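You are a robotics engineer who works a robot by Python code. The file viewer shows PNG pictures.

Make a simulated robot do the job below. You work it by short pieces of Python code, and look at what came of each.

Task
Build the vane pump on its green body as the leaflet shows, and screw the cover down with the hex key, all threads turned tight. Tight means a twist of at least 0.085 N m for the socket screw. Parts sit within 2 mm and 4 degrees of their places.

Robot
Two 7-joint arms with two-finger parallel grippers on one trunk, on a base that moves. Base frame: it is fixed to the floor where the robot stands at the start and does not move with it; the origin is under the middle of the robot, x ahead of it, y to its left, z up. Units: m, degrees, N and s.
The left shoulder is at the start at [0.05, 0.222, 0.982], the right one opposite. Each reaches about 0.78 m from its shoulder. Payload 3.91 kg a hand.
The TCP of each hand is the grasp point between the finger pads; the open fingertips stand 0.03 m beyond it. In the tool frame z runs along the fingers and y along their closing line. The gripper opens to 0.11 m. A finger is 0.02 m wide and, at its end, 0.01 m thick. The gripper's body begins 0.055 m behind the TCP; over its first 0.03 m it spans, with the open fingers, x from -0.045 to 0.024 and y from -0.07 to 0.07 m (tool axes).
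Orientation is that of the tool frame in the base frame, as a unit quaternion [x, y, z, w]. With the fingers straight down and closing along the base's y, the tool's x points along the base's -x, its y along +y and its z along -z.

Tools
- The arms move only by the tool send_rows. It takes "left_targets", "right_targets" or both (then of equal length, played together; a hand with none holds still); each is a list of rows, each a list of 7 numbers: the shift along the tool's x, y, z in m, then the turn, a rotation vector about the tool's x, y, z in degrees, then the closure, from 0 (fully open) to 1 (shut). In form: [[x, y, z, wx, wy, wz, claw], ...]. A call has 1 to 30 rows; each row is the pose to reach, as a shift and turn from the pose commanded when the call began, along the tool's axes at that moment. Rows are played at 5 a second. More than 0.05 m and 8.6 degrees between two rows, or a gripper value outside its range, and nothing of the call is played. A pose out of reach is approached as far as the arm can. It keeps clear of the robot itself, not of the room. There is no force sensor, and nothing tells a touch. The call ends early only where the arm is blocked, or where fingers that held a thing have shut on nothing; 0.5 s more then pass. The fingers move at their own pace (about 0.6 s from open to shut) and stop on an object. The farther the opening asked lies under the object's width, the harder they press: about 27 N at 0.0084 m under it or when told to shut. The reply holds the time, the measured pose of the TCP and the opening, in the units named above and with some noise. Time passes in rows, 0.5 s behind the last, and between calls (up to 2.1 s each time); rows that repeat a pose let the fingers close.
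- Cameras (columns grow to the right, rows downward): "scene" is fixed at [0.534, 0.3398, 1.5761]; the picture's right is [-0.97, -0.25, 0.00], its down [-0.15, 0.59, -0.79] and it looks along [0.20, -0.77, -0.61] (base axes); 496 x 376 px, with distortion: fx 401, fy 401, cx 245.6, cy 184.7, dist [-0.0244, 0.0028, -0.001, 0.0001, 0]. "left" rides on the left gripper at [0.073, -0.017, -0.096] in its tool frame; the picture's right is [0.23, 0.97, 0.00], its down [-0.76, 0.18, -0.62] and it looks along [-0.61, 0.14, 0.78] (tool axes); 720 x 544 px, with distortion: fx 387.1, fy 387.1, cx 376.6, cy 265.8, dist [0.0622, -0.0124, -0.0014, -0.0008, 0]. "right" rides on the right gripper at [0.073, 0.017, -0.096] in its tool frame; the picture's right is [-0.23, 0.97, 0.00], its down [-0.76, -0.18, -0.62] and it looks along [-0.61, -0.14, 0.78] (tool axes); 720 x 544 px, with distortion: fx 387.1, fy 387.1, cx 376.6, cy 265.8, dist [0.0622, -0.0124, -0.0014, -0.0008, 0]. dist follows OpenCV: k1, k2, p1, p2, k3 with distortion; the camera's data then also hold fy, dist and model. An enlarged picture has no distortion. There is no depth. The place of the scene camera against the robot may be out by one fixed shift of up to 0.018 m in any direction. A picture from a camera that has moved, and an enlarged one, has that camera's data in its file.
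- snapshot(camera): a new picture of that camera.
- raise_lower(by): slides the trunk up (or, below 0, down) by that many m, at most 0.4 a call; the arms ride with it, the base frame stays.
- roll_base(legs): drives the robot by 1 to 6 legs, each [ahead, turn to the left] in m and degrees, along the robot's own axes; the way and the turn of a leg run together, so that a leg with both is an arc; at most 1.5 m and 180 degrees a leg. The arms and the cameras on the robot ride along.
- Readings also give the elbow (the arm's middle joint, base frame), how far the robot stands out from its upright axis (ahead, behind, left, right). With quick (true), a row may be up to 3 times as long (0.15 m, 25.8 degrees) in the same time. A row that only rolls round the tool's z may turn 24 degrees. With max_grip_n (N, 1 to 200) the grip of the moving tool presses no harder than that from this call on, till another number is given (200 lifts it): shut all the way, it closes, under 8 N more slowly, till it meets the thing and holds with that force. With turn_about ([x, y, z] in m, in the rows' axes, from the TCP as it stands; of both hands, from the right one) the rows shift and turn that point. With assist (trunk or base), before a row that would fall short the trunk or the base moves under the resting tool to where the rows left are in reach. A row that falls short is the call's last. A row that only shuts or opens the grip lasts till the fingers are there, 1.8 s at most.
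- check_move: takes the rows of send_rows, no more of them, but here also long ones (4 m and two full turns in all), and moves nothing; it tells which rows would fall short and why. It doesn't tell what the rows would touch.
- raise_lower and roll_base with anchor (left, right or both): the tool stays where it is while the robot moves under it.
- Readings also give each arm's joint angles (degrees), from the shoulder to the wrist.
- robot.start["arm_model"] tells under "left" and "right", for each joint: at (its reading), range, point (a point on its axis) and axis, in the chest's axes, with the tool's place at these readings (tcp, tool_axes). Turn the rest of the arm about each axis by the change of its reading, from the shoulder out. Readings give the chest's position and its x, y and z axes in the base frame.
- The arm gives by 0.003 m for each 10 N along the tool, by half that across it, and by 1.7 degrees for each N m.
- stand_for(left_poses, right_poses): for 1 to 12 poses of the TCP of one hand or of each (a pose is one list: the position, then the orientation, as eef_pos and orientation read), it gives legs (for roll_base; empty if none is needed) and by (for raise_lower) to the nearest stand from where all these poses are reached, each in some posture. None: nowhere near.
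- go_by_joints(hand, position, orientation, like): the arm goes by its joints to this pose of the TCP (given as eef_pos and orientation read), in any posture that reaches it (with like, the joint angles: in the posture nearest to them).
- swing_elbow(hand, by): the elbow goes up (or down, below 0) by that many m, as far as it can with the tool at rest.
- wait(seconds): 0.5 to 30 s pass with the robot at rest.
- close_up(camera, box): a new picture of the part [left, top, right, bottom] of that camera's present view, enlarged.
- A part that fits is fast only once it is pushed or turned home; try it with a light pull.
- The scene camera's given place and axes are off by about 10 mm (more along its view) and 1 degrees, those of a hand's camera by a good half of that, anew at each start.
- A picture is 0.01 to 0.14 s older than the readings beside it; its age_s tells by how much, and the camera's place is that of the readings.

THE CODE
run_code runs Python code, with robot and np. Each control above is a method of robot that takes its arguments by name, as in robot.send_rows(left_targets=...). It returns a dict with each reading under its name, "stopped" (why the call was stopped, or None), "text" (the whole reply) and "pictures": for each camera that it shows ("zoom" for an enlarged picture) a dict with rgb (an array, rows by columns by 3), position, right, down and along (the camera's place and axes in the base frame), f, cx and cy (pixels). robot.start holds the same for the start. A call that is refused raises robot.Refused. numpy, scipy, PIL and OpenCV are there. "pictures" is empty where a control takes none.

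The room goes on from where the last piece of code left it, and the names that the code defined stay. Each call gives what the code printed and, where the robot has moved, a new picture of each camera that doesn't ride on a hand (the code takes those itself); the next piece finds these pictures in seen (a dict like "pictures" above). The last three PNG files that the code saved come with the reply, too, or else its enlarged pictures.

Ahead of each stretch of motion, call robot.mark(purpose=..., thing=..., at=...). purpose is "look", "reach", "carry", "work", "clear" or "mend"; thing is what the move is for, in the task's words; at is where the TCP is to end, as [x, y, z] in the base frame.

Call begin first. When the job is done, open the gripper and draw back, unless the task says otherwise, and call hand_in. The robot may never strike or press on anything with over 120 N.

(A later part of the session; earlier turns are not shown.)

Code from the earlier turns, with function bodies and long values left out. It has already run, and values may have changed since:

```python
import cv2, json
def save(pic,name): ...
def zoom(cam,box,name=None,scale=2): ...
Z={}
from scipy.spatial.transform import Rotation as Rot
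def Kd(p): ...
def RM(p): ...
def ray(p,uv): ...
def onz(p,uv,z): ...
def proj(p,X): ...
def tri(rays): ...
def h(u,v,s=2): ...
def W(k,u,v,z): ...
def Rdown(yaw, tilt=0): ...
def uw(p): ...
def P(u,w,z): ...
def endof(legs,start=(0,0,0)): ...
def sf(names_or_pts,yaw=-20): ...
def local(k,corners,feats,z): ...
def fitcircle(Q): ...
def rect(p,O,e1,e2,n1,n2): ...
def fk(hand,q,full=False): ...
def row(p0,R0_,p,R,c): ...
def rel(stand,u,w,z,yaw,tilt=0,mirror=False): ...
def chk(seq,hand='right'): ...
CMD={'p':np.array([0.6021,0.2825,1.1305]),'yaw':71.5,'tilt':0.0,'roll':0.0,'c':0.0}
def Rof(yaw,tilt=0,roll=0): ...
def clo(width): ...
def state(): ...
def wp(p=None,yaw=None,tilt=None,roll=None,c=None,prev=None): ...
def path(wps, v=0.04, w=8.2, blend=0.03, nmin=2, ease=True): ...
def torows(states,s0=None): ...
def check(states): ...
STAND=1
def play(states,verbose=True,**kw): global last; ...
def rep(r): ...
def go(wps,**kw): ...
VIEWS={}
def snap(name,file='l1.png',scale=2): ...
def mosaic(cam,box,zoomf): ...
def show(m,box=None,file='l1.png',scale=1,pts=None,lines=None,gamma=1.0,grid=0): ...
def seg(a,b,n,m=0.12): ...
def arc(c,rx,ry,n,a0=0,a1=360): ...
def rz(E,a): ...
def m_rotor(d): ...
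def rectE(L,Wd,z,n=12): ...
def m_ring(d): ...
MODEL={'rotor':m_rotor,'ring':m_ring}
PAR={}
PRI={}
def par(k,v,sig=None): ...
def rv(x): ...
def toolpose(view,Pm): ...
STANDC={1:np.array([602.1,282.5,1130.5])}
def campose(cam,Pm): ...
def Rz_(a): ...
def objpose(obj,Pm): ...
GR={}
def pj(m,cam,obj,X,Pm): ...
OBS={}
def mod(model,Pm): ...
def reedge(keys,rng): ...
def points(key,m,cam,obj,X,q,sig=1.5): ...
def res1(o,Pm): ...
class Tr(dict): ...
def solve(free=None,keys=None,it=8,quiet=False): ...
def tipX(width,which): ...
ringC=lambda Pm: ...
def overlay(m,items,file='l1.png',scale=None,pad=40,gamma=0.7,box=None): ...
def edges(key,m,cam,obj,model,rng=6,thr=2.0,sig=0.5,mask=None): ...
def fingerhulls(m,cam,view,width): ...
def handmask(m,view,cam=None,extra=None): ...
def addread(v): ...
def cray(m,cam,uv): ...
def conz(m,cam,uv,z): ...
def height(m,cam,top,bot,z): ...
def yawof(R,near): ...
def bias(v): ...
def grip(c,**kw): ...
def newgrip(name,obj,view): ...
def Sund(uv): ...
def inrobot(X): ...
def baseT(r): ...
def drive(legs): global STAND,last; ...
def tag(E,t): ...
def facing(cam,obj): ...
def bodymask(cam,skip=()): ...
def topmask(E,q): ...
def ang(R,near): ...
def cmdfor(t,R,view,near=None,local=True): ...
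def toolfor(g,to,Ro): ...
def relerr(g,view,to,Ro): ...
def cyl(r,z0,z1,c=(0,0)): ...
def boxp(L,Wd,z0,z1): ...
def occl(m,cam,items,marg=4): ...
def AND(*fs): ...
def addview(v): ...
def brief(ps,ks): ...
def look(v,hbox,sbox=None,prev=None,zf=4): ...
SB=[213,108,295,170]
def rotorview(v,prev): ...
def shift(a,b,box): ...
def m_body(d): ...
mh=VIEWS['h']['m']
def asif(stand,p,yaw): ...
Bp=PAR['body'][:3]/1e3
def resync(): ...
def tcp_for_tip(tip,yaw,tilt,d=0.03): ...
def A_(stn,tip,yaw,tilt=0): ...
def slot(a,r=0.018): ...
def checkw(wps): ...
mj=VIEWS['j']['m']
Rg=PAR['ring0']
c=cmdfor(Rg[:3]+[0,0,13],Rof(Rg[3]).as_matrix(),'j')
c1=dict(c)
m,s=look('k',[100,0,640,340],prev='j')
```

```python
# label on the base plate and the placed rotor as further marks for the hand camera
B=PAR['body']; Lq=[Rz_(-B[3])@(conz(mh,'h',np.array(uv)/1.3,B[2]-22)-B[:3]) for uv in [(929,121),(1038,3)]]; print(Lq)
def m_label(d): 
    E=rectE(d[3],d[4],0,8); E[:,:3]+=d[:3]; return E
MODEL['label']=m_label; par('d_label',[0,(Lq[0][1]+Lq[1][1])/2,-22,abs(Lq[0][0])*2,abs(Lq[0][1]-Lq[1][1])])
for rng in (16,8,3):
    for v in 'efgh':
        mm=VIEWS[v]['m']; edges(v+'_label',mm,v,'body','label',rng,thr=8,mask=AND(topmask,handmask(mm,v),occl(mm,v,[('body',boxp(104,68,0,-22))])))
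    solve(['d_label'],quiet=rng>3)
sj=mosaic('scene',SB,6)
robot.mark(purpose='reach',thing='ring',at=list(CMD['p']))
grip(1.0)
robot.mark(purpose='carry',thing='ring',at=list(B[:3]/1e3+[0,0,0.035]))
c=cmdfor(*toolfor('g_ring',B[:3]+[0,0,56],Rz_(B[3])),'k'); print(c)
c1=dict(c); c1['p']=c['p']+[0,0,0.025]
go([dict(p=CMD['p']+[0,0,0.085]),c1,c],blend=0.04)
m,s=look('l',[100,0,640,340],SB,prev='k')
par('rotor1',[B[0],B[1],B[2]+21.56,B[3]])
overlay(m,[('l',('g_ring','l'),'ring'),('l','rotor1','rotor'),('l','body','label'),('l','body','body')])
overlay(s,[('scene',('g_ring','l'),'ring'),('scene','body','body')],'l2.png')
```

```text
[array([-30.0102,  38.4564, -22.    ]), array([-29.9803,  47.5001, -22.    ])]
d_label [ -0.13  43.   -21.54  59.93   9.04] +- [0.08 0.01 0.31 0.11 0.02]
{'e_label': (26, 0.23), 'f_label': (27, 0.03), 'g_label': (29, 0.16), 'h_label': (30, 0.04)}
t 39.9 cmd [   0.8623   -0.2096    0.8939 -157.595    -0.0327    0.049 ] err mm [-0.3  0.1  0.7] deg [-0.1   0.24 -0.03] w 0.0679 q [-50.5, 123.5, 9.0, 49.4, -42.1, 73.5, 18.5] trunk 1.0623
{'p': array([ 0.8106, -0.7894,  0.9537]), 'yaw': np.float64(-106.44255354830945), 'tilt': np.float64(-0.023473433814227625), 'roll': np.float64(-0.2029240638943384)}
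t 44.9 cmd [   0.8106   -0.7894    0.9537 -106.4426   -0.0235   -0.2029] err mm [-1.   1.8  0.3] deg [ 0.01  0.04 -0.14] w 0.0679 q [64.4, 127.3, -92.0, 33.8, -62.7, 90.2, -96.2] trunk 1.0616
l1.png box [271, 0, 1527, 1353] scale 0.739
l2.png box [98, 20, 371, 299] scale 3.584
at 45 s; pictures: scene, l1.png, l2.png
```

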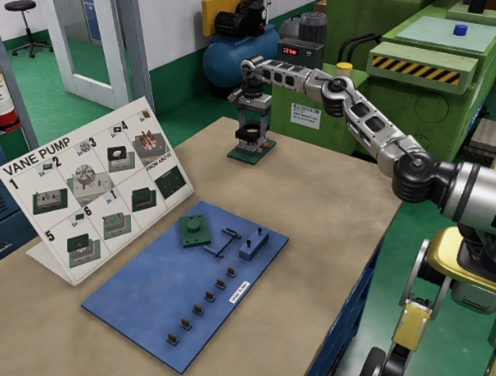

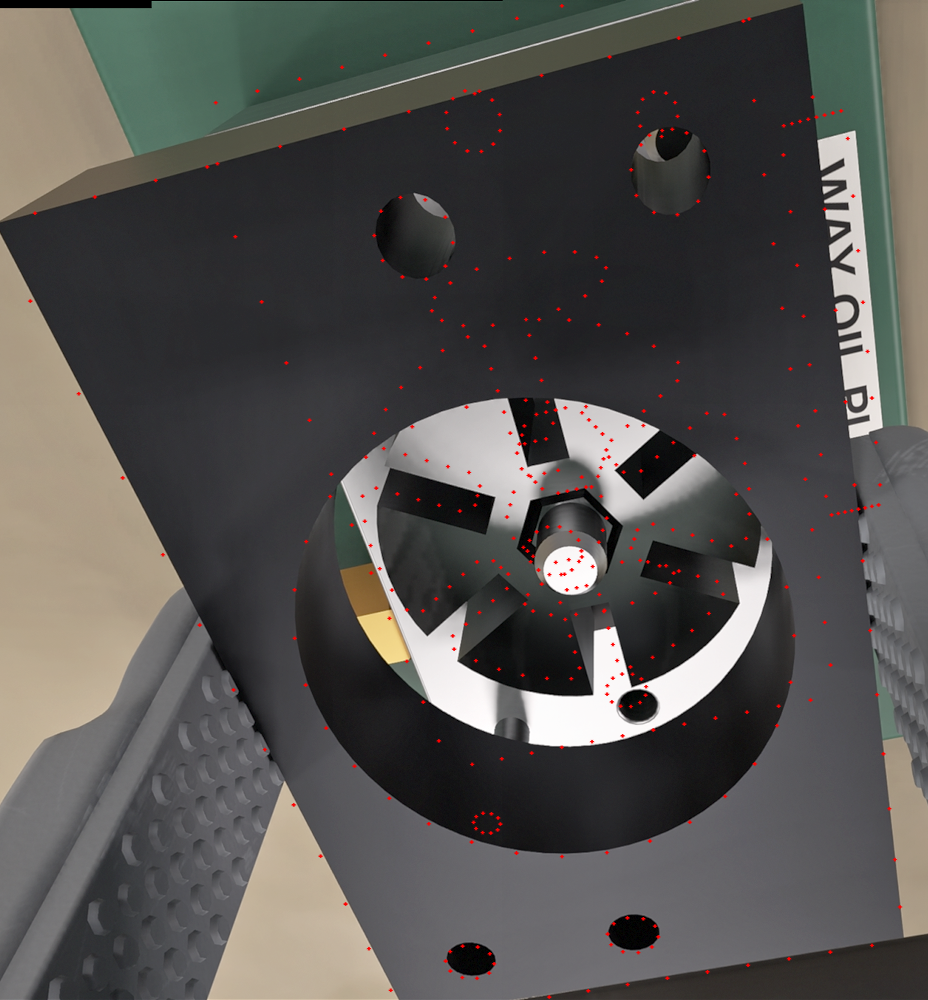

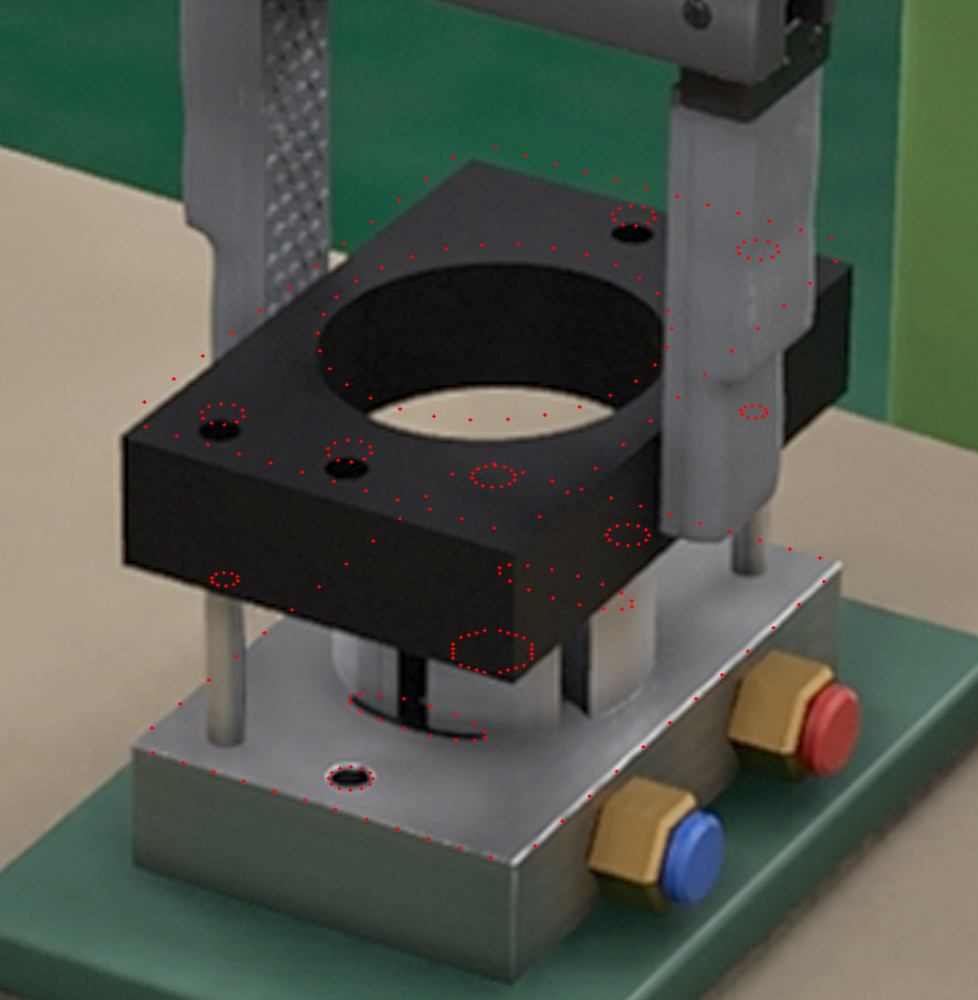

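```python
PRI['t_l']=(np.zeros(6),np.array([2,2,2,.2,.2,.3]))
ml,sl=VIEWS['l']['m'],VIEWS['l']['s']
PRI['rotor1']=(PAR['rotor1'].copy(),np.array([1,1,1,2]))
OBS['rotor1_on']=dict(kind='f',f=lambda Pm:Pm['rotor1']-Pm['body']-[0,0,21.58,0],sig=np.array([.12,.12,.03,1]))
points('l_body',ml,'l','body',[[0,0,30.9],[43,0,-.45],[-30.1,47.5,-21.54]],np.array([(570,570),(638,706),(856,130)])/0.739+[271,0],2)
points('ls_ring',sl,'scene',('g_ring','l'),[[-52,34,0],[52,34,0],[52,-34,0],[-52,-34,0]],np.array([(122,438),(473,160),(853,264),(515,552)])/3.584+[98,20],.5)
edges('l_ring',ml,'l',('g_ring','l'),'ring',8,mask=AND(topmask,handmask(ml,'l')))
solve(['t_l','g_ring'],quiet=True)
def thru(m,v):
    a=occl(m,v,[(('g_ring',v),boxp(104,68,0,-22))])
    b=[occl(m,v,[(('g_ring',v),arc([0,0,z],27.5,25.6,30)[:,:3])],0) for z in (0,-22)]
    return lambda E,q:a(E,q)|(~b[0](E,q)&~b[1](E,q))
def ringfit(v,rngs=(4,2.5)):
    m,s=VIEWS[v]['m'],VIEWS[v]['s']
    for rng in rngs:
        base=AND(topmask,handmask(m,v),thru(m,v)); oc=occl(m,v,[('rotor1',cyl(25,0,-21.5))])
        edges(v+'_ring',m,v,('g_ring',v),'ring',min(rng,5),thr=1,mask=AND(topmask,handmask(m,v)))
        edges(v+'_rotor',m,v,'rotor1','rotor',rng,mask=AND(base,occl(m,v,[('body',cyl(5,21,31))])))
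        edges(v+'_body',m,v,'body','body',rng,mask=AND(base,lambda E,q:oc(E,q)|(E[:,6]==3)))
        edges(v+'_label',m,v,'body','label',rng,thr=8,mask=AND(base,occl(m,v,[('body',boxp(104,68,0,-22))])))
        edges(v+'s_ring',s,'scene',('g_ring',v),'ring',min(rng,4),thr=1,mask=handmask(s,v,'scene'))
        solve(['t_'+v,'g_ring','rotor1'],keys=[k for k in OBS if k.split('_')[0] in (v,v+'s','rotor1')],quiet=True)
    brief(['t_'+v,'g_ring','rotor1'],[v+'_ring',v+'_rotor',v+'_body',v+'_label',v+'s_ring'])
    B=PAR['body']; print(relerr('g_ring',v,B[:3],Rz_(B[3])))
ringfit('l')
solve(quiet=True); brief(['he','sc','body','b_4','t_j','t_k','t_l','rotor1'],['l_rotor','ls_ring','l_body','l_label']); B=PAR['body']; print(relerr('g_ring','l',B[:3],Rz_(B[3]))); print(res1(OBS['l_read'],PAR))
```

```text
t_l [-0.92  2.64 -0.77 -0.11 -0.05 -0.11] +- [0.03 0.03 0.03 0.02 0.02 0.03]
g_ring [ 0.24 -0.04 13.53  0.07 -0.07 -0.01] +- [0.01 0.01 0.02 0.04 0.02 0.01]
rotor1 [ 808.84 -790.    907.2  -106.61] +- [0.02 0.02 0.03 0.04]
{'l_ring': (96, 0.23), 'l_rotor': (98, 0.2), 'l_body': (31, 0.21), 'l_label': (10, 0.11), 'ls_ring': (74, 0.16)}
(array([-0.5 ,  2.92, 54.62]), array([ 0.02, -0.16, -0.16]))
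he [-9.07  4.31  4.02 -0.31  0.27 -0.04] +- [0.44 0.13 0.62 0.03 0.03 0.05]
sc [ 8.67 -2.19 -9.74 -0.87 -0.43 -0.22] +- [0.75 0.54 0.81 0.03 0.03 0.03]
body [ 809.56 -789.74  885.63 -106.47] +- [0.36 0.37 0.62 0.05]
b_4 [-1.09 -0.32  0.52 -0.07  0.07 -0.04] +- [0.47 0.47 0.45 0.07 0.07 0.09]
t_j [-0.06 -0.04  0.14  0.03 -0.07 -0.02] +- [0.41 0.41 0.4  0.08 0.08 0.08]
t_k [-0.1  -0.21  0.05 -0.1   0.14  0.05] +- [0.41 0.41 0.4  0.07 0.08 0.08]
t_l [-0.24  2.16 -1.14 -0.04 -0.07 -0.1 ] +- [0.97 0.52 0.82 0.08 0.08 0.09]
rotor1 [ 809.29 -789.62  907.2  -106.56] +- [0.36 0.37 0.62 0.06]
{'l_rotor': (98, 0.19), 'ls_ring': (74, 0.14), 'l_body': (31, 0.12), 'l_label': (10, 0.04)}
(array([-0.5 ,  2.93, 54.61]), array([ 0.02, -0.22, -0.14]))
[-0.7463  0.021  -0.2134 -0.0612 -0.0225 -0.1478 -0.1212 -0.0415  0.0016  0.1069 -0.0834 -0.0338]
at 45 s; pictures: none, as the robot has not moved
```

```python
def addview(v): par('t_'+v,np.zeros(6),[1.2,1.2,1.2,.15,.15,.2])
c=cmdfor(*toolfor('g_ring',B[:3]+[-0.3,0.6,52],rv([0,-0.1,0])@Rz_(B[3])),'l'); print(c)
go([c],v=0.005)
m,s=look('m',[100,0,640,340],SB,prev='l')
ringfit('m',(12,6,2.5))
overlay(m,[('m',('g_ring','m'),'ring'),('m','rotor1','rotor'),('m','body','label')],scale=.5)
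```

```text
{'p': array([ 0.8109, -0.7917,  0.9511]), 'yaw': np.float64(-106.29887506668382), 'tilt': np.float64(0.02500919453330507), 'roll': np.float64(-0.09363388181327228)}
t 45.5 cmd [   0.8109   -0.7917    0.9511 -106.2989    0.025    -0.0936] err mm [-1.4  1.7  0.1] deg [ 0.03 -0.08 -0.28] w 0.0679 q [65.0, 126.6, -92.6, 32.2, -62.9, 90.4, -97.1] trunk 1.0616
t_m [-0.18  1.48 -0.77  0.06 -0.19 -0.32] +- [0.03 0.03 0.03 0.02 0.02 0.02]
g_ring [ 0.83 -0.08 13.53 -0.07 -0.07 -0.05] +- [0.01 0.01 0.02 0.04 0.02 0.01]
rotor1 [ 809.29 -789.62  907.21 -106.57] +- [0.02 0.02 0.03 0.03]
{'m_ring': (94, 0.19), 'm_rotor': (97, 0.2), 'm_body': (38, 0.11), 'm_label': (10, 0.12), 'ms_ring': (74, 0.08)}
(array([-0.21, -0.05, 52.38]), array([ 0.09, -0.25, -0.22]))
l1.png box [276, 0, 1528, 1353] scale 0.5
at 46 s; pictures: scene, l1.png
```

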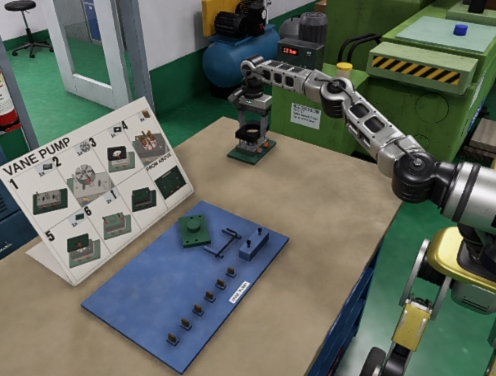

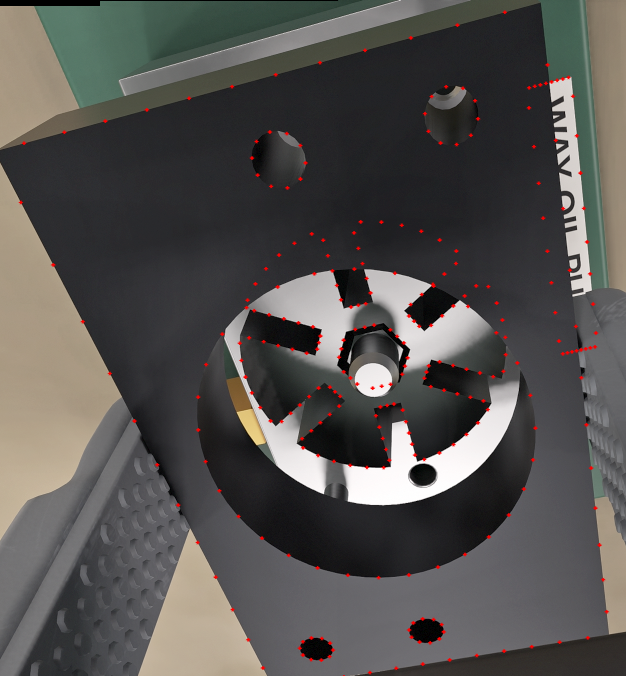

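```python
def move_obj(g,v,off,Ro,vel=0.006,first=None):
    c=cmdfor(*toolfor(g,PAR['body'][:3]+off,Ro),v); wps=[c]
    if first is not None:
        c1=dict(c); c1['p']=np.r_[c['p'][:2],CMD['p'][2]-first]; wps=[c1,c]
    return go(wps,v=vel,blend=0.001)
move_obj('g_ring','m',[-0.1,0,41],rv([0.05,-0.15,-0.05])@Rz_(B[3]),0.005,first=0.002)
m,s=look('n',[100,0,640,340],SB,prev='m')
ringfit('n',(12,6,2.5))
overlay(m,[('n',('g_ring','n'),'ring'),('n','rotor1','rotor'),('n','body','label')],scale=.5)
```

```text
t 46.7 cmd [   0.811    -0.7916    0.9397 -106.1247    0.0923   -0.0082] err mm [-1.   1.1  1.4] deg [ 0.16 -0.11  0.03] w 0.0679 q [66.6, 126.5, -94.0, 32.7, -63.2, 89.4, -97.3] trunk 1.0616
t_n [-0.21  1.26  0.2   0.21 -0.19 -0.05] +- [0.03 0.03 0.03 0.03 0.03 0.02]
g_ring [ 0.83 -0.08 13.52 -0.08 -0.08 -0.05] +- [0.01 0.01 0.02 0.04 0.02 0.01]
rotor1 [ 809.28 -789.64  907.23 -106.6 ] +- [0.02 0.02 0.03 0.03]
{'n_ring': (95, 0.19), 'n_rotor': (95, 0.25), 'n_body': (25, 0.17), 'n_label': (10, 0.12), 'ns_ring': (77, 0.1)}
(array([-0.13, -0.18, 41.97]), array([ 0.2 , -0.16,  0.22]))
l1.png box [276, 0, 1528, 1353] scale 0.5
at 47 s; pictures: scene, l1.png
```

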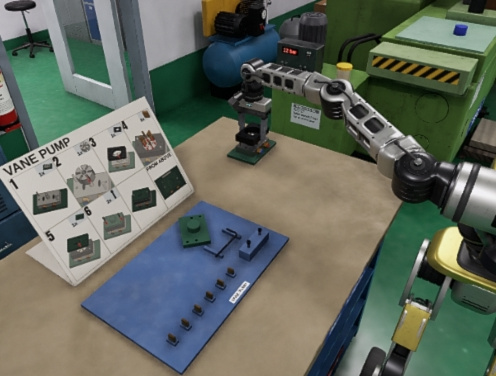

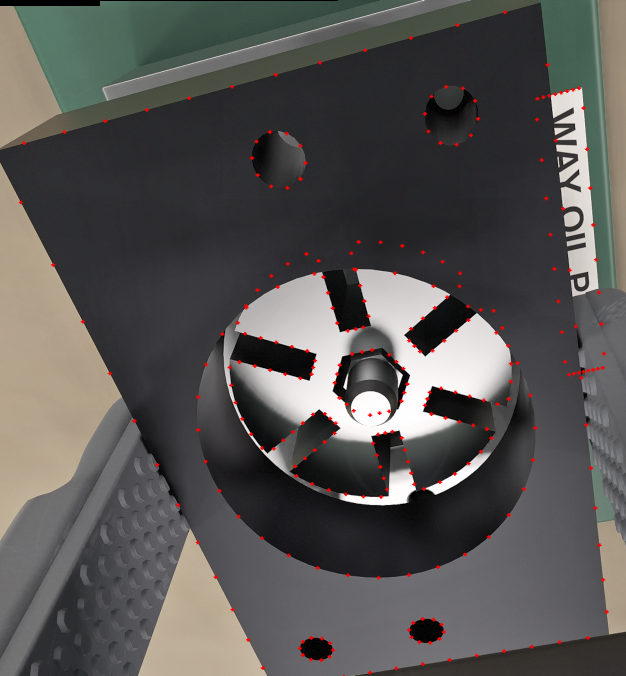

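```python
go([dict(p=CMD['p']+[0,0,-0.022],yaw=CMD['yaw']-0.12)],v=0.008)
m,s=look('o',[100,0,640,340],SB,prev='n'); PAR['t_o'][2]+=2
ringfit('o',(12,6,2.5))
overlay(m,[('o',('g_ring','o'),'ring'),('o','rotor1','rotor'),('o','body','label')],scale=.6)
show(s,[80,100,400,340],'l2.png',3);
```

```text
t 48.0 cmd [   0.811    -0.7916    0.9177 -106.2447    0.0923   -0.0082] err mm [-3.3  2.4  3. ] deg [ 0.25 -0.04  0.14] w 0.0679 q [69.7, 126.3, -97.0, 33.8, -63.8, 87.3, -96.8] trunk 1.0618
t_o [-0.2   1.24  2.13  0.31 -0.19 -0.01] +- [0.02 0.02 0.04 0.03 0.03 0.02]
g_ring [ 0.87 -0.08 13.51 -0.06 -0.37 -0.06] +- [0.01 0.01 0.02 0.05 0.02 0.01]
rotor1 [ 809.31 -789.59  907.25 -106.64] +- [0.02 0.02 0.03 0.04]
{'o_ring': (93, 0.15), 'o_rotor': (71, 0.24), 'o_body': (13, 0.11), 'o_label': (11, 0.03), 'os_ring': (74, 0.17)}
(array([-0.14, -0.16, 21.92]), array([ 0.02, -0.06,  0.16]))
l1.png box [277, 0, 1560, 1353] scale 0.6
at 48 s; pictures: scene, l1.png, l2.png
```

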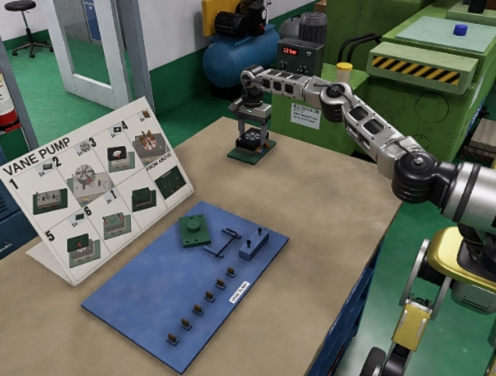

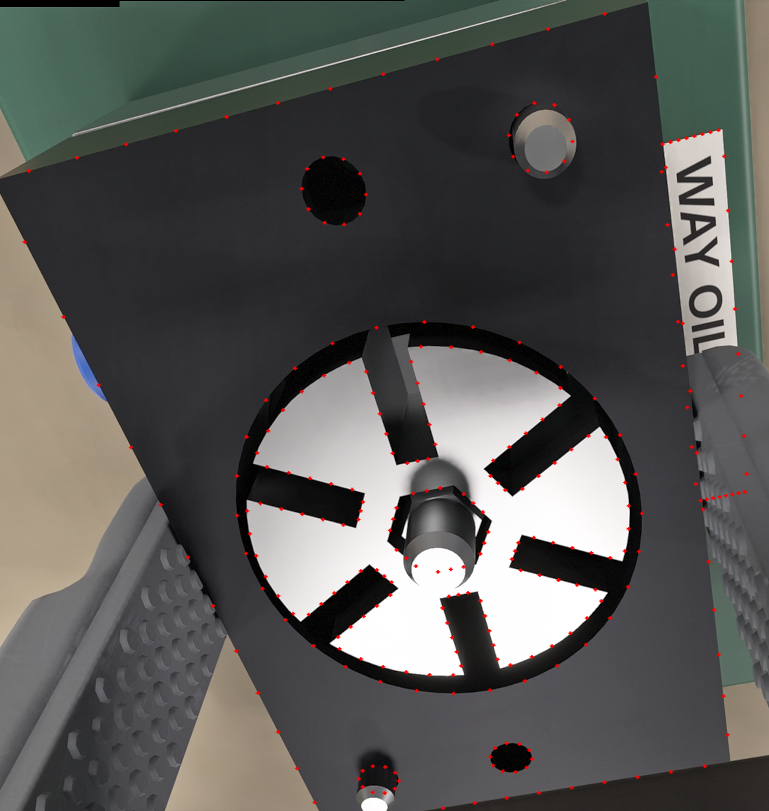

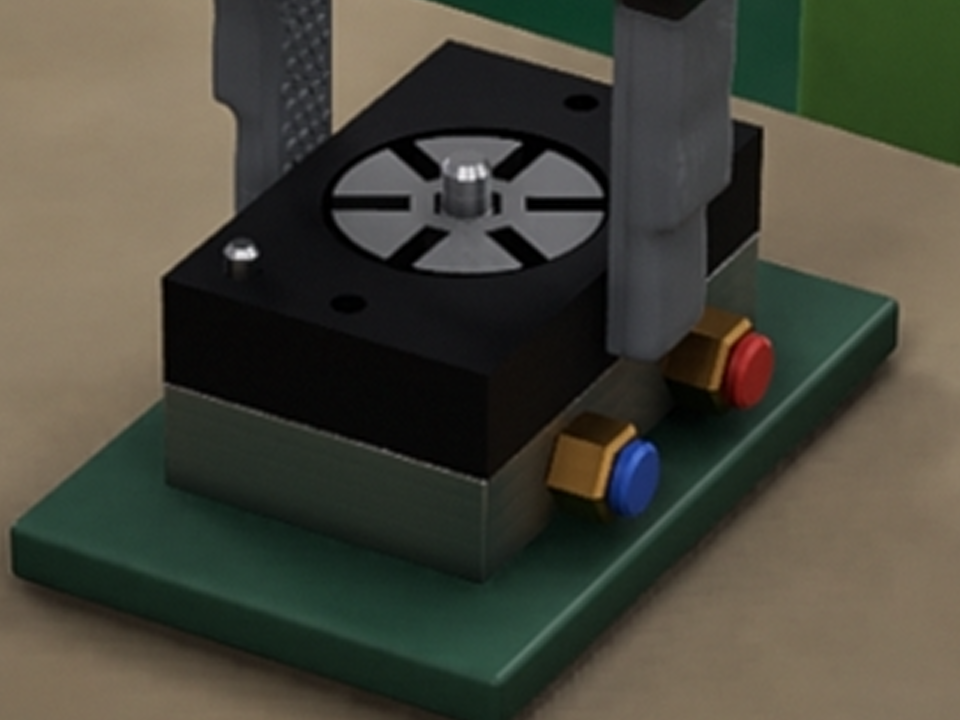

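```python
t_,R_=objpose(('g_ring','o'),PAR); par('ring1',np.r_[t_,np.degrees(np.arctan2(R_[1,0],R_[0,0]))]); print(PAR['ring1'])
OBS['ring1_on']=dict(kind='f',f=lambda Pm:Pm['ring1']-Pm['body']-[0,0,21.97,0],sig=np.array([.15,.15,.04,.2]))
for k in ('o_ring','os_ring'): OBS[k]['obj']='ring1'
def m_vtop(d): return rectE(d[0],d[1],0,6)
MODEL['vtop']=m_vtop; par('d_vtop',[13,3.4])
mv=VIEWS['j']['v']; zv=PAR['rotor0'][2]
sv=mosaic('scene',[155,255,250,352],6); VIEWS['o']['sv']=sv
for i,uv in enumerate([(719,65),(637,158),(551,256),(458,362),(360,473),(253,592)]):
    X=conz(Z['vanes'],'scene',h(*uv),zv); par('v%d'%(i+1),np.r_[X,-19],[3,3,1,3])
par('vs',[14.6,5,2.5])
def vcorn(which):
    return lambda Pm:np.array([[sx*(Pm['vs'][0] if sh else Pm['d_vtop'][0])/2,sy*(Pm['vs'][1] if sh else Pm['d_vtop'][1])/2,-Pm['vs'][2]*sh] for sx,sy,sh in which])
wh=[(1,1,0),(1,-1,0),(-1,-1,0),(-1,1,0),(1,1,1),(-1,-1,1)]
points('jv_6',mv,'j','v6',vcorn(wh),np.array([(89,311),(157,339),(148,540),(82,513),(91,283),(177,547)])/1.4,1)
points('jv_5',mv,'j','v5',vcorn(wh),np.array([(827,627),(886,652),(853,829),(795,804),(827,600),(873,835)])/1.4,1)
for i,uv in zip((1,2,3),[(862,665),(734,608),(590,546)]): points('j_v%d'%i,mj,'j','v%d'%i,[[0,0,0]],[np.array(uv)/.6],2)
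vn=['v%d'%i for i in range(1,7)]
solve(vn+['vs','d_vtop'],quiet=True)
for rng in (5,3,2):
    for k in vn:
        edges('j_'+k,mj,'j',k,'vtop',rng,mask=handmask(mj,'j')); edges('s_'+k,sv,'scene',k,'vtop',min(rng,3))
    solve(vn+['vs','d_vtop'],quiet=rng>2)
overlay(sv,[('scene',k,'vtop') for k in vn]); overlay(mj,[('j',k,'vtop') for k in vn],'l2.png')
print('holder h',height(mv,'j',np.array([452,199])/1.4,np.array([390,231])/1.4,PAR['ring0'][2]-22), PAR['ring0'][2]-22)
```

```text
[ 809.4253 -789.8988  907.5509 -106.305 ]
v1 [ 728.53 -240.52  882.01  -14.56] +- [0.06 0.07 0.11 0.56]
v2 [ 740.67 -206.25  880.83  -18.14] +- [0.05 0.03 0.06 0.34]
v3 [ 753.42 -168.22  880.87  -18.53] +- [0.04 0.02 0.05 0.27]
v4 [ 766.12 -130.26  880.92  -18.37] +- [0.04 0.03 0.05 0.46]
v5 [778.81 -92.3  880.95 -18.58] +- [0.02 0.02 0.04 0.18]
v6 [791.5  -54.32 880.95 -18.48] +- [0.02 0.03 0.04 0.16]
vs [15.03  5.02  1.52] +- [0.1  0.08 0.07]
d_vtop [13.51  3.5 ] +- [0.02 0.02]
{'jv_6': (12, 0.23), 'jv_5': (12, 0.61), 'j_v1': (5, 0.3), 'j_v2': (24, 0.2), 'j_v3': (24, 0.1), 's_v1': (16, 0.41), 's_v2': (22, 0.12), 's_v3': (24, 0.18), 'j_v4': (12, 0.07), 's_v4': (24, 0.12), 'j_v5': (24, 0.09), 's_v5': (24, 0.12), 'j_v6': (24, 0.1), 's_v6': (24, 0.23)}
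l1.png box [41, 34, 506, 532] scale 2.008
l2.png box [7, 431, 1498, 1180] scale 0.805
holder h -6.760178433517694 859.3908452552703
at 48 s; pictures: l1.png, l2.png
```

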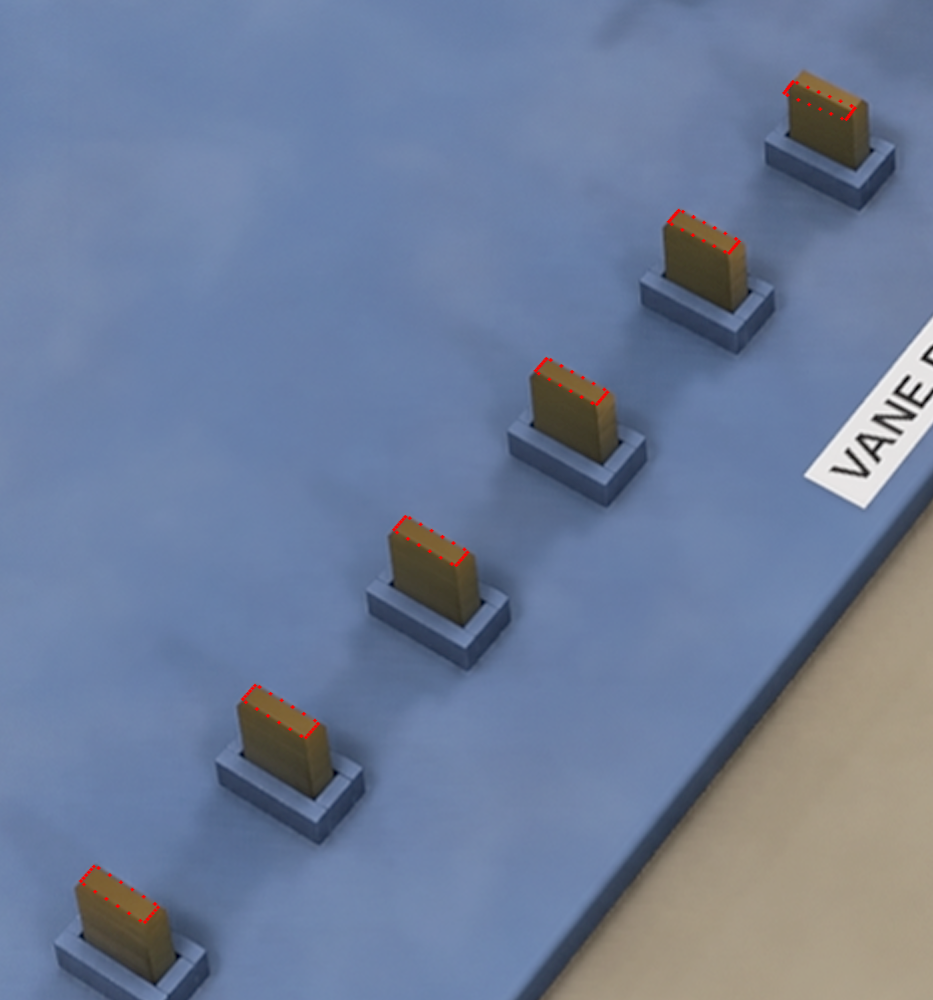

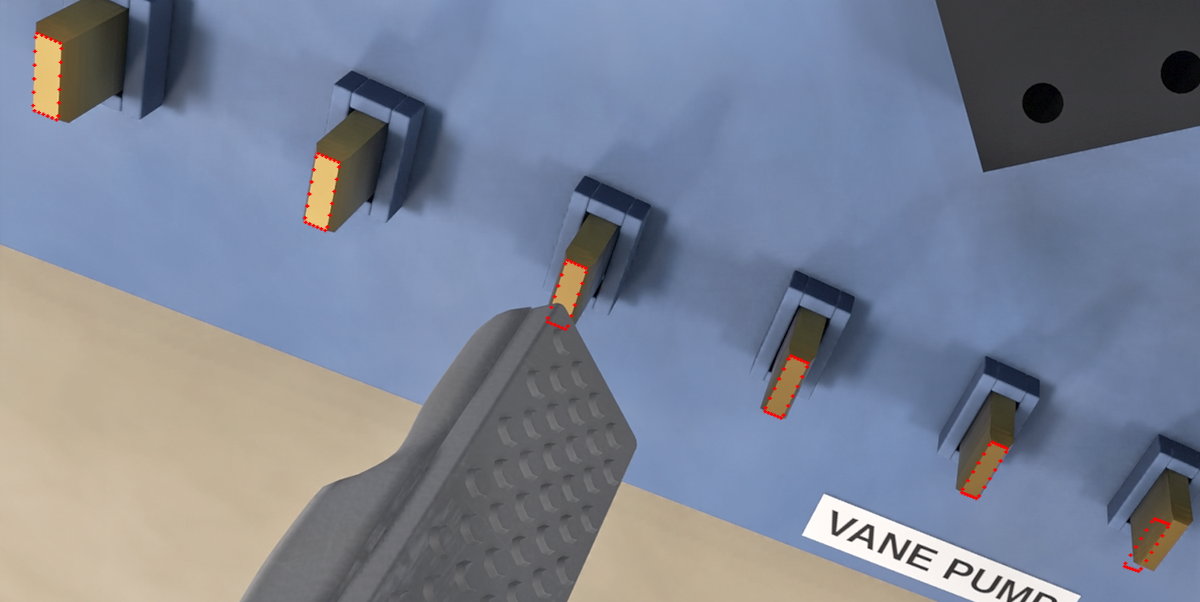

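```python
PAR['v1'][:]=2*PAR['v2']-PAR['v3']; PAR['v1'][3]=-18.47
for rng in (3,2):
    edges('j_v1',mj,'j','v1','vtop',rng); edges('s_v1',sv,'scene','v1','vtop',rng); solve(['v1'],quiet=True)
def vrow(Pm):
    A=np.array([Pm[k] for k in vn]); d=A[5]-A[0]
    return np.r_[A[:,3]-(np.degrees(np.arctan2(d[1],d[0]))-90),A[:,2]-Pm['rotor0'][2]]
OBS['vrow']=dict(kind='f',f=vrow,sig=np.r_[[.1]*6,[.05]*6])
solve(quiet=True); brief(vn+['ring1','rotor1','he'],['j_v1'])
TL=-18.; VD=7.0
def vane_tool(k,up=0):
    v=PAR[k]; R=Rof(v[3]-180,TL).as_matrix(); return v[:3]+[0,0,up-VD]-R@[0,0,30],R
robot.mark(purpose='clear',thing='ring',at=list(CMD['p']+[0,0,0.06]))
grip(clo(0.084))
t_,R_=vane_tool('v1'); robot.mark(purpose='reach',thing='vane',at=list(t_/1e3))
c=cmdfor(*vane_tool('v1',20),'k',near=-200); c['c']=clo(0.018); print(c)
c1=dict(c); c1['p']=c['p']+[0,0,0.045]
go([dict(p=CMD['p']+[0,0,0.06]),c1,c],blend=0.03)
HB=[150,0,600,320]
m,s=look('p',HB,[190,235,272,297],prev='k')
overlay(m,[('p',k,'vtop') for k in vn[:3]],box=[0,0,m['rgb'].shape[1],m['rgb'].shape[0]])
```

```text
v1 [ 728.   -244.    881.12  -18.48] +- [0.31 0.34 0.35 0.1 ]
v2 [ 740.63 -206.06  881.1   -18.46] +- [0.32 0.34 0.35 0.1 ]
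v3 [ 753.34 -168.07  881.1   -18.48] +- [0.33 0.34 0.35 0.1 ]
v4 [ 766.04 -130.11  881.12  -18.48] +- [0.34 0.34 0.35 0.1 ]
v5 [778.72 -92.16 881.14 -18.5 ] +- [0.35 0.34 0.35 0.09]
v6 [791.41 -54.18 881.14 -18.48] +- [0.37 0.34 0.35 0.09]
ring1 [ 809.27 -790.01  907.73 -106.31] +- [0.27 0.33 0.38 0.05]
rotor1 [ 809.13 -789.74  907.36 -106.61] +- [0.27 0.33 0.38 0.05]
he [-9.2   4.36  3.97 -0.31  0.26  0.  ] +- [0.36 0.12 0.38 0.02 0.02 0.04]
{'j_v1': (24, 0.09)}
t 49.5 cmd [   0.811    -0.7916    0.9177 -106.2447    0.0923   -0.0082] err mm [-1.   0.5  0.2] deg [ 0.32 -0.13 -0.02] w 0.084 q [70.3, 125.9, -97.5, 33.2, -63.9, 87.2, -97.0] trunk 1.0621
{'p': array([ 0.7206, -0.2408,  0.922 ]), 'yaw': np.float64(-198.58248901834577), 'tilt': np.float64(-18.144975492727898), 'roll': np.float64(0.2264471254918589), 'c': 0.8363636363636364}
t 53.5 cmd [   0.7206   -0.2408    0.922  -198.5825  -18.145     0.2264] err mm [-1.4  0.9 -1. ] deg [ 0.22  0.06 -0.2 ] w 0.0189 q [-7.1, 122.9, -9.8, 109.4, -81.4, 69.1, 109.4] trunk 1.0619
l1.png box [0, 0, 1795, 1274] scale 0.669
at 54 s; pictures: scene, l1.png
```

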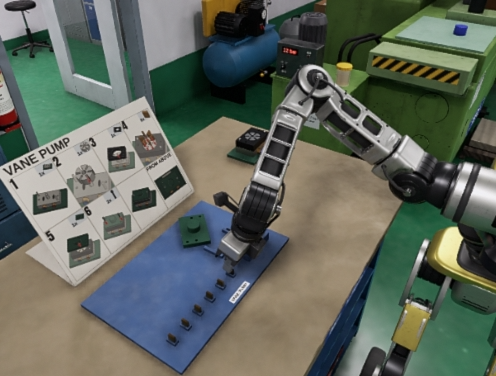

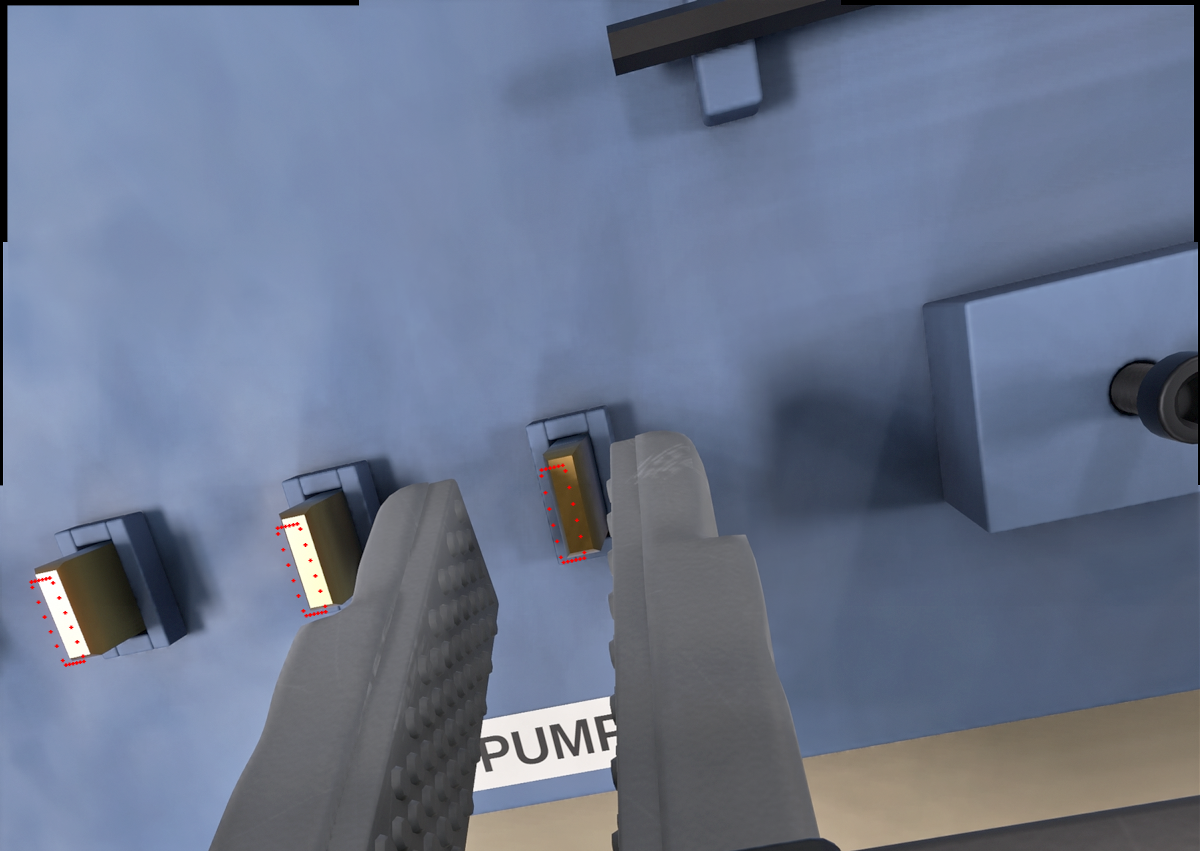

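```python
def coarse(m,cam,items,free,R=36,polar=None):
    im=cv2.GaussianBlur(np.sqrt(m['rgb'].astype('f4')),(0,0),2.0)
    gx=cv2.Sobel(im,cv2.CV_32F,1,0);gy=cv2.Sobel(im,cv2.CV_32F,0,1); H,Wd=im.shape[:2]
    sc=np.zeros((2*R+1,2*R+1));keep=[]
    for obj,model,mask in items:
        E=mod(model,PAR); q=pj(m,cam,obj,E[:,:3],PAR); T=pj(m,cam,obj,E[:,:3]+0.05*E[:,3:6],PAR)-q
        T/=np.linalg.norm(T,axis=1)[:,None]; N=np.c_[-T[:,1],T[:,0]]
        ok=(q[:,0]>R+2)&(q[:,1]>R+2)&(q[:,0]<Wd-R-2)&(q[:,1]<H-R-2)
        if mask is not None: ok&=mask(E,q)
        if not ok.any(): continue
        keep.append((obj,E[ok,:3],q[ok])); cen=q.mean(0)
        for (x,y),n,qq in zip(np.round(q[ok]).astype(int),N[ok],q[ok]):
            g=gx[y-R:y+R+1,x-R:x+R+1]*n[0]+gy[y-R:y+R+1,x-R:x+R+1]*n[1]
            g=np.clip(g[...,0]*np.sign(n@(cen-qq)),0,None) if polar else np.linalg.norm(g,axis=2)
            sc+=np.sqrt(g)
    iy,ix=np.unravel_index(sc.argmax(),sc.shape); d=np.array([ix-R,iy-R])
    ks=[]
    for i,(obj,X,q) in enumerate(keep): points('tmp%d'%i,m,cam,obj,X,q+d,6); ks.append('tmp%d'%i)
    sav={f:PRI.get(f) for f in free}
    for f in free: PRI[f]=(PAR[f].copy(),np.array([2,2,.7,.05,.05,.05][:len(PAR[f])]))
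    solve(free,ks,quiet=True)
    for f in free:
        if sav[f] is None: del PRI[f]
        else: PRI[f]=sav[f]
    for k in ks: del OBS[k]
    return d
def fitview(v,items,polar=None,rngs=(5,3,2),quiet=False):
    m=VIEWS[v]['m']; d=coarse(m,v,items,['t_'+v],polar=polar); ks=[]
    for rng in rngs:
        ks=[]
        for obj,model,mask in items:
            k='%s_%s%s'%(v,obj,model); edges(k,m,v,obj,model,rng,mask=mask,thr=1.5)
            if len(OBS[k]['idx']): ks.append(k)
            else: del OBS[k]
        solve(['t_'+v],ks+[v+'_read'],quiet=True)
    if not quiet: print('shift',d,end=' '); brief(['t_'+v],ks)
LEFTV=list(vn)
def vanefit(v): fitview(v,[(k,'vtop',AND(topmask,handmask(VIEWS[v]['m'],v))) for k in LEFTV],polar=True)
def toolerr(v,t,R):
    ta,Ra=toolpose(v,PAR); return np.round(R.T@(ta+Ra@[0,0,30]-t-R@[0,0,30]),2),np.round(Rot.from_matrix(R.T@Ra).as_rotvec(degrees=True),2)
vanefit('p'); print(toolerr('p',*vane_tool('v1',20)))
c=cmdfor(*vane_tool('v1'),'p'); go([c],v=0.012)
m,s=look('q',HB,None,prev='p'); vanefit('q'); print(toolerr('q',*vane_tool('v1')))
overlay(m,[('q',k,'vtop') for k in vn[:3]],box=[0,0,m['rgb'].shape[1],m['rgb'].shape[0]])
```

```text
shift [  8 -12] t_p [-0.95  1.1  -1.    0.2   0.03 -0.05] +- [0.05 0.03 0.1  0.06 0.07 0.02]
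{'p_v1vtop': (24, 0.19), 'p_v2vtop': (13, 0.33), 'p_v3vtop': (24, 0.13)}
(array([-1.39, -1.4 ,  0.38]), array([0.29, 0.05, 0.25]))
t 54.6 cmd [   0.7213   -0.2423    0.9028 -198.3194  -18.0937   -0.1445] err mm [-1.6  2.1 -0.2] deg [ 0.02 -0.25 -0.18] w 0.0189 q [-9.6, 122.0, -10.1, 109.8, -83.6, 67.3, 111.0] trunk 1.0619
shift [-1 -1] t_q [-1.17  0.88 -0.23  0.02 -0.2  -0.13] +- [0.03 0.03 0.09 0.07 0.07 0.03]
{'q_v1vtop': (24, 0.2), 'q_v2vtop': (17, 0.07), 'q_v3vtop': (1, 0.43)}
(array([ 0.24,  0.34, -0.77]), array([-0.12,  0.27,  0.05]))
l1.png box [0, 0, 1795, 1274] scale 0.669
at 55 s; pictures: scene, l1.png
```

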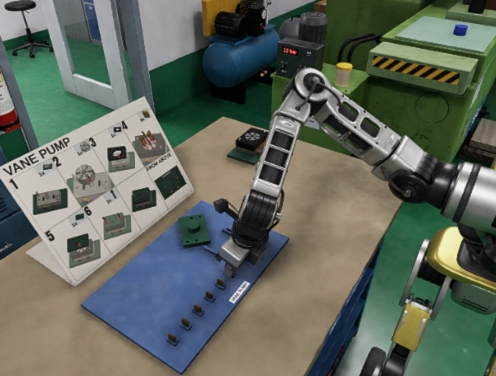

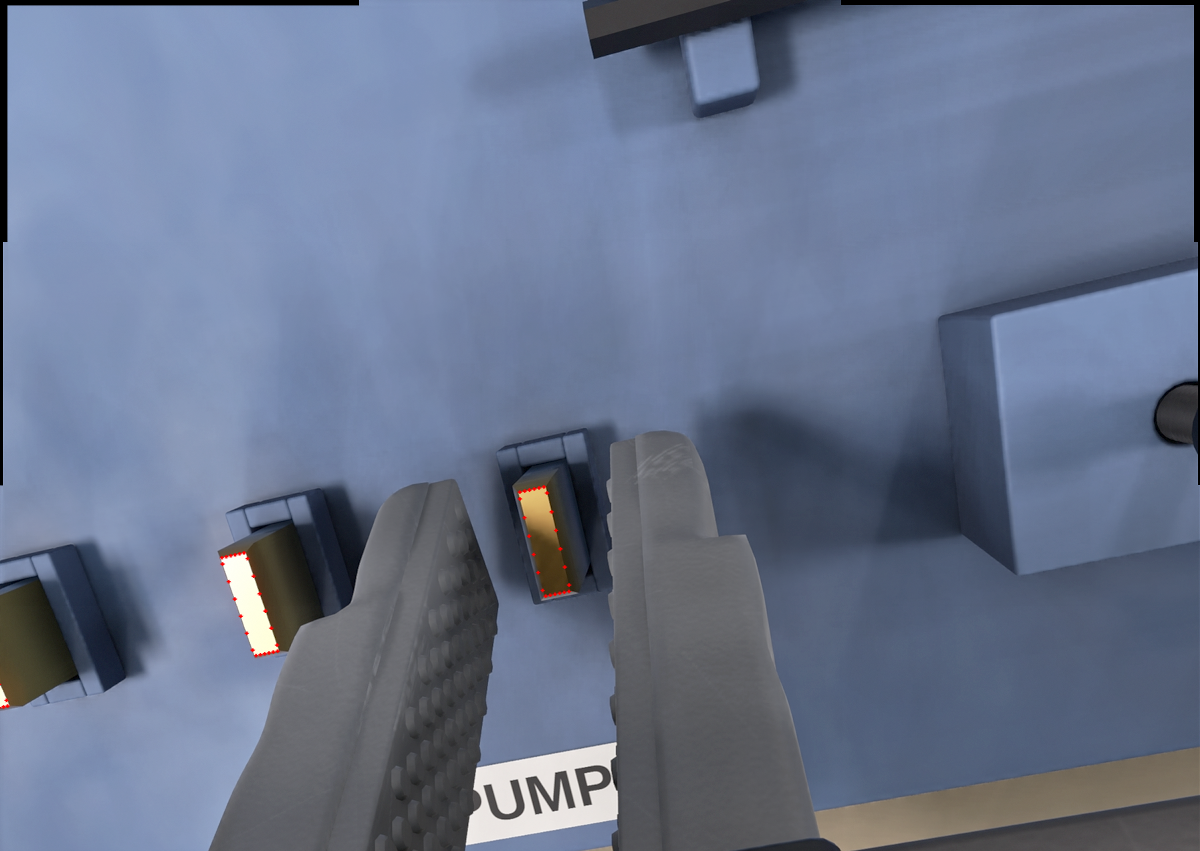

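```python
def m_vane(d):
    L,T,hc=15,5,1.5
    return np.vstack([rectE(13.5,3.5,0,5),rectE(L,T,-hc,5),rectE(L,T,-21.6+hc,5),rectE(13.5,3.5,-21.6,5)]+[seg([a*L/2,b*T/2,-hc],[a*L/2,b*T/2,-21.6+hc],7) for a in(-1,1) for b in (-1,1)])
MODEL['vane']=m_vane
def slotpose(az,lean,up):
    # az, lean: multiples of 60 from the rotor's yaw; up: height of the vane's foot over the rotor's top
    r1=PAR['rotor1']; rr=18.75 if az%180==0 else 18.5
    return r1[:3]+Rz_(r1[3]+az)@[rr,0,0]+[0,0,21.6+up],Rz_(r1[3]+lean)
def take_vane(k,v):
    g='g_'+k; newgrip(g,k,v)
    pitch=np.degrees(np.arctan2(GR[g][2,0],GR[g][0,0])); c_,s_=np.cos(np.radians(pitch)),np.sin(np.radians(pitch))
    GR[g]=np.array([[c_,0,s_],[0,-1,0],[s_,0,-c_]]); PAR[g][1]=-0.07
    grip(1.0); LEFTV.remove(k); print(g,PAR[g],pitch); return g
def carry_vane(g,az,lean,ref):
    near=PAR['rotor1'][3]+lean-180
    robot.mark(purpose='carry',thing='vane',at=list(toolfor(g,*slotpose(az,lean,-10))[0]/1e3))
    c=cmdfor(*toolfor(g,*slotpose(az,lean,6)),ref,near=near)
    c1=dict(c); c1['p']=c['p']+[0,0,0.035]
    go([dict(p=CMD['p']+[0,0,0.08]),c1,c],blend=0.04)
g=take_vane('v1','q')
carry_vane(g,60,60,'m')
m,s=look('r',HB,SB,prev='m')
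overlay(m,[('r','ring1','ring'),('r','rotor1','rotor'),('r',(g,'r'),'vane')],box=[0,0,m['rgb'].shape[1],m['rgb'].shape[0]])
overlay(s,[('scene',(g,'r'),'vane'),('scene','rotor1','rotor')],'l2.png')
```

```text
t 55.2 cmd [   0.7213   -0.2423    0.9028 -198.3194  -18.0937   -0.1445] err mm [-1.5  1.  -0.2] deg [-0.02  0.24 -0.2 ] w 0.0039 q [-9.8, 121.8, -9.9, 109.3, -83.0, 67.5, 110.3] trunk 1.0619
g_v1 [ 1.9459 -0.07   24.1241  0.      0.      0.    ] 18.27136212432022
t 59.4 cmd [   0.8172   -0.7975    0.9567 -226.2482  -18.1768   -0.0547] err mm [-2.   1.5 -0.8] deg [ 0.12  0.08 -0.12] w 0.0039 q [73.3, 139.6, -84.8, 60.7, -87.7, 77.3, 40.2] trunk 1.0637
l1.png box [0, 0, 1795, 1274] scale 0.669
l2.png box [151, 63, 320, 230] scale 4
at 59 s; pictures: scene, l1.png, l2.png
```

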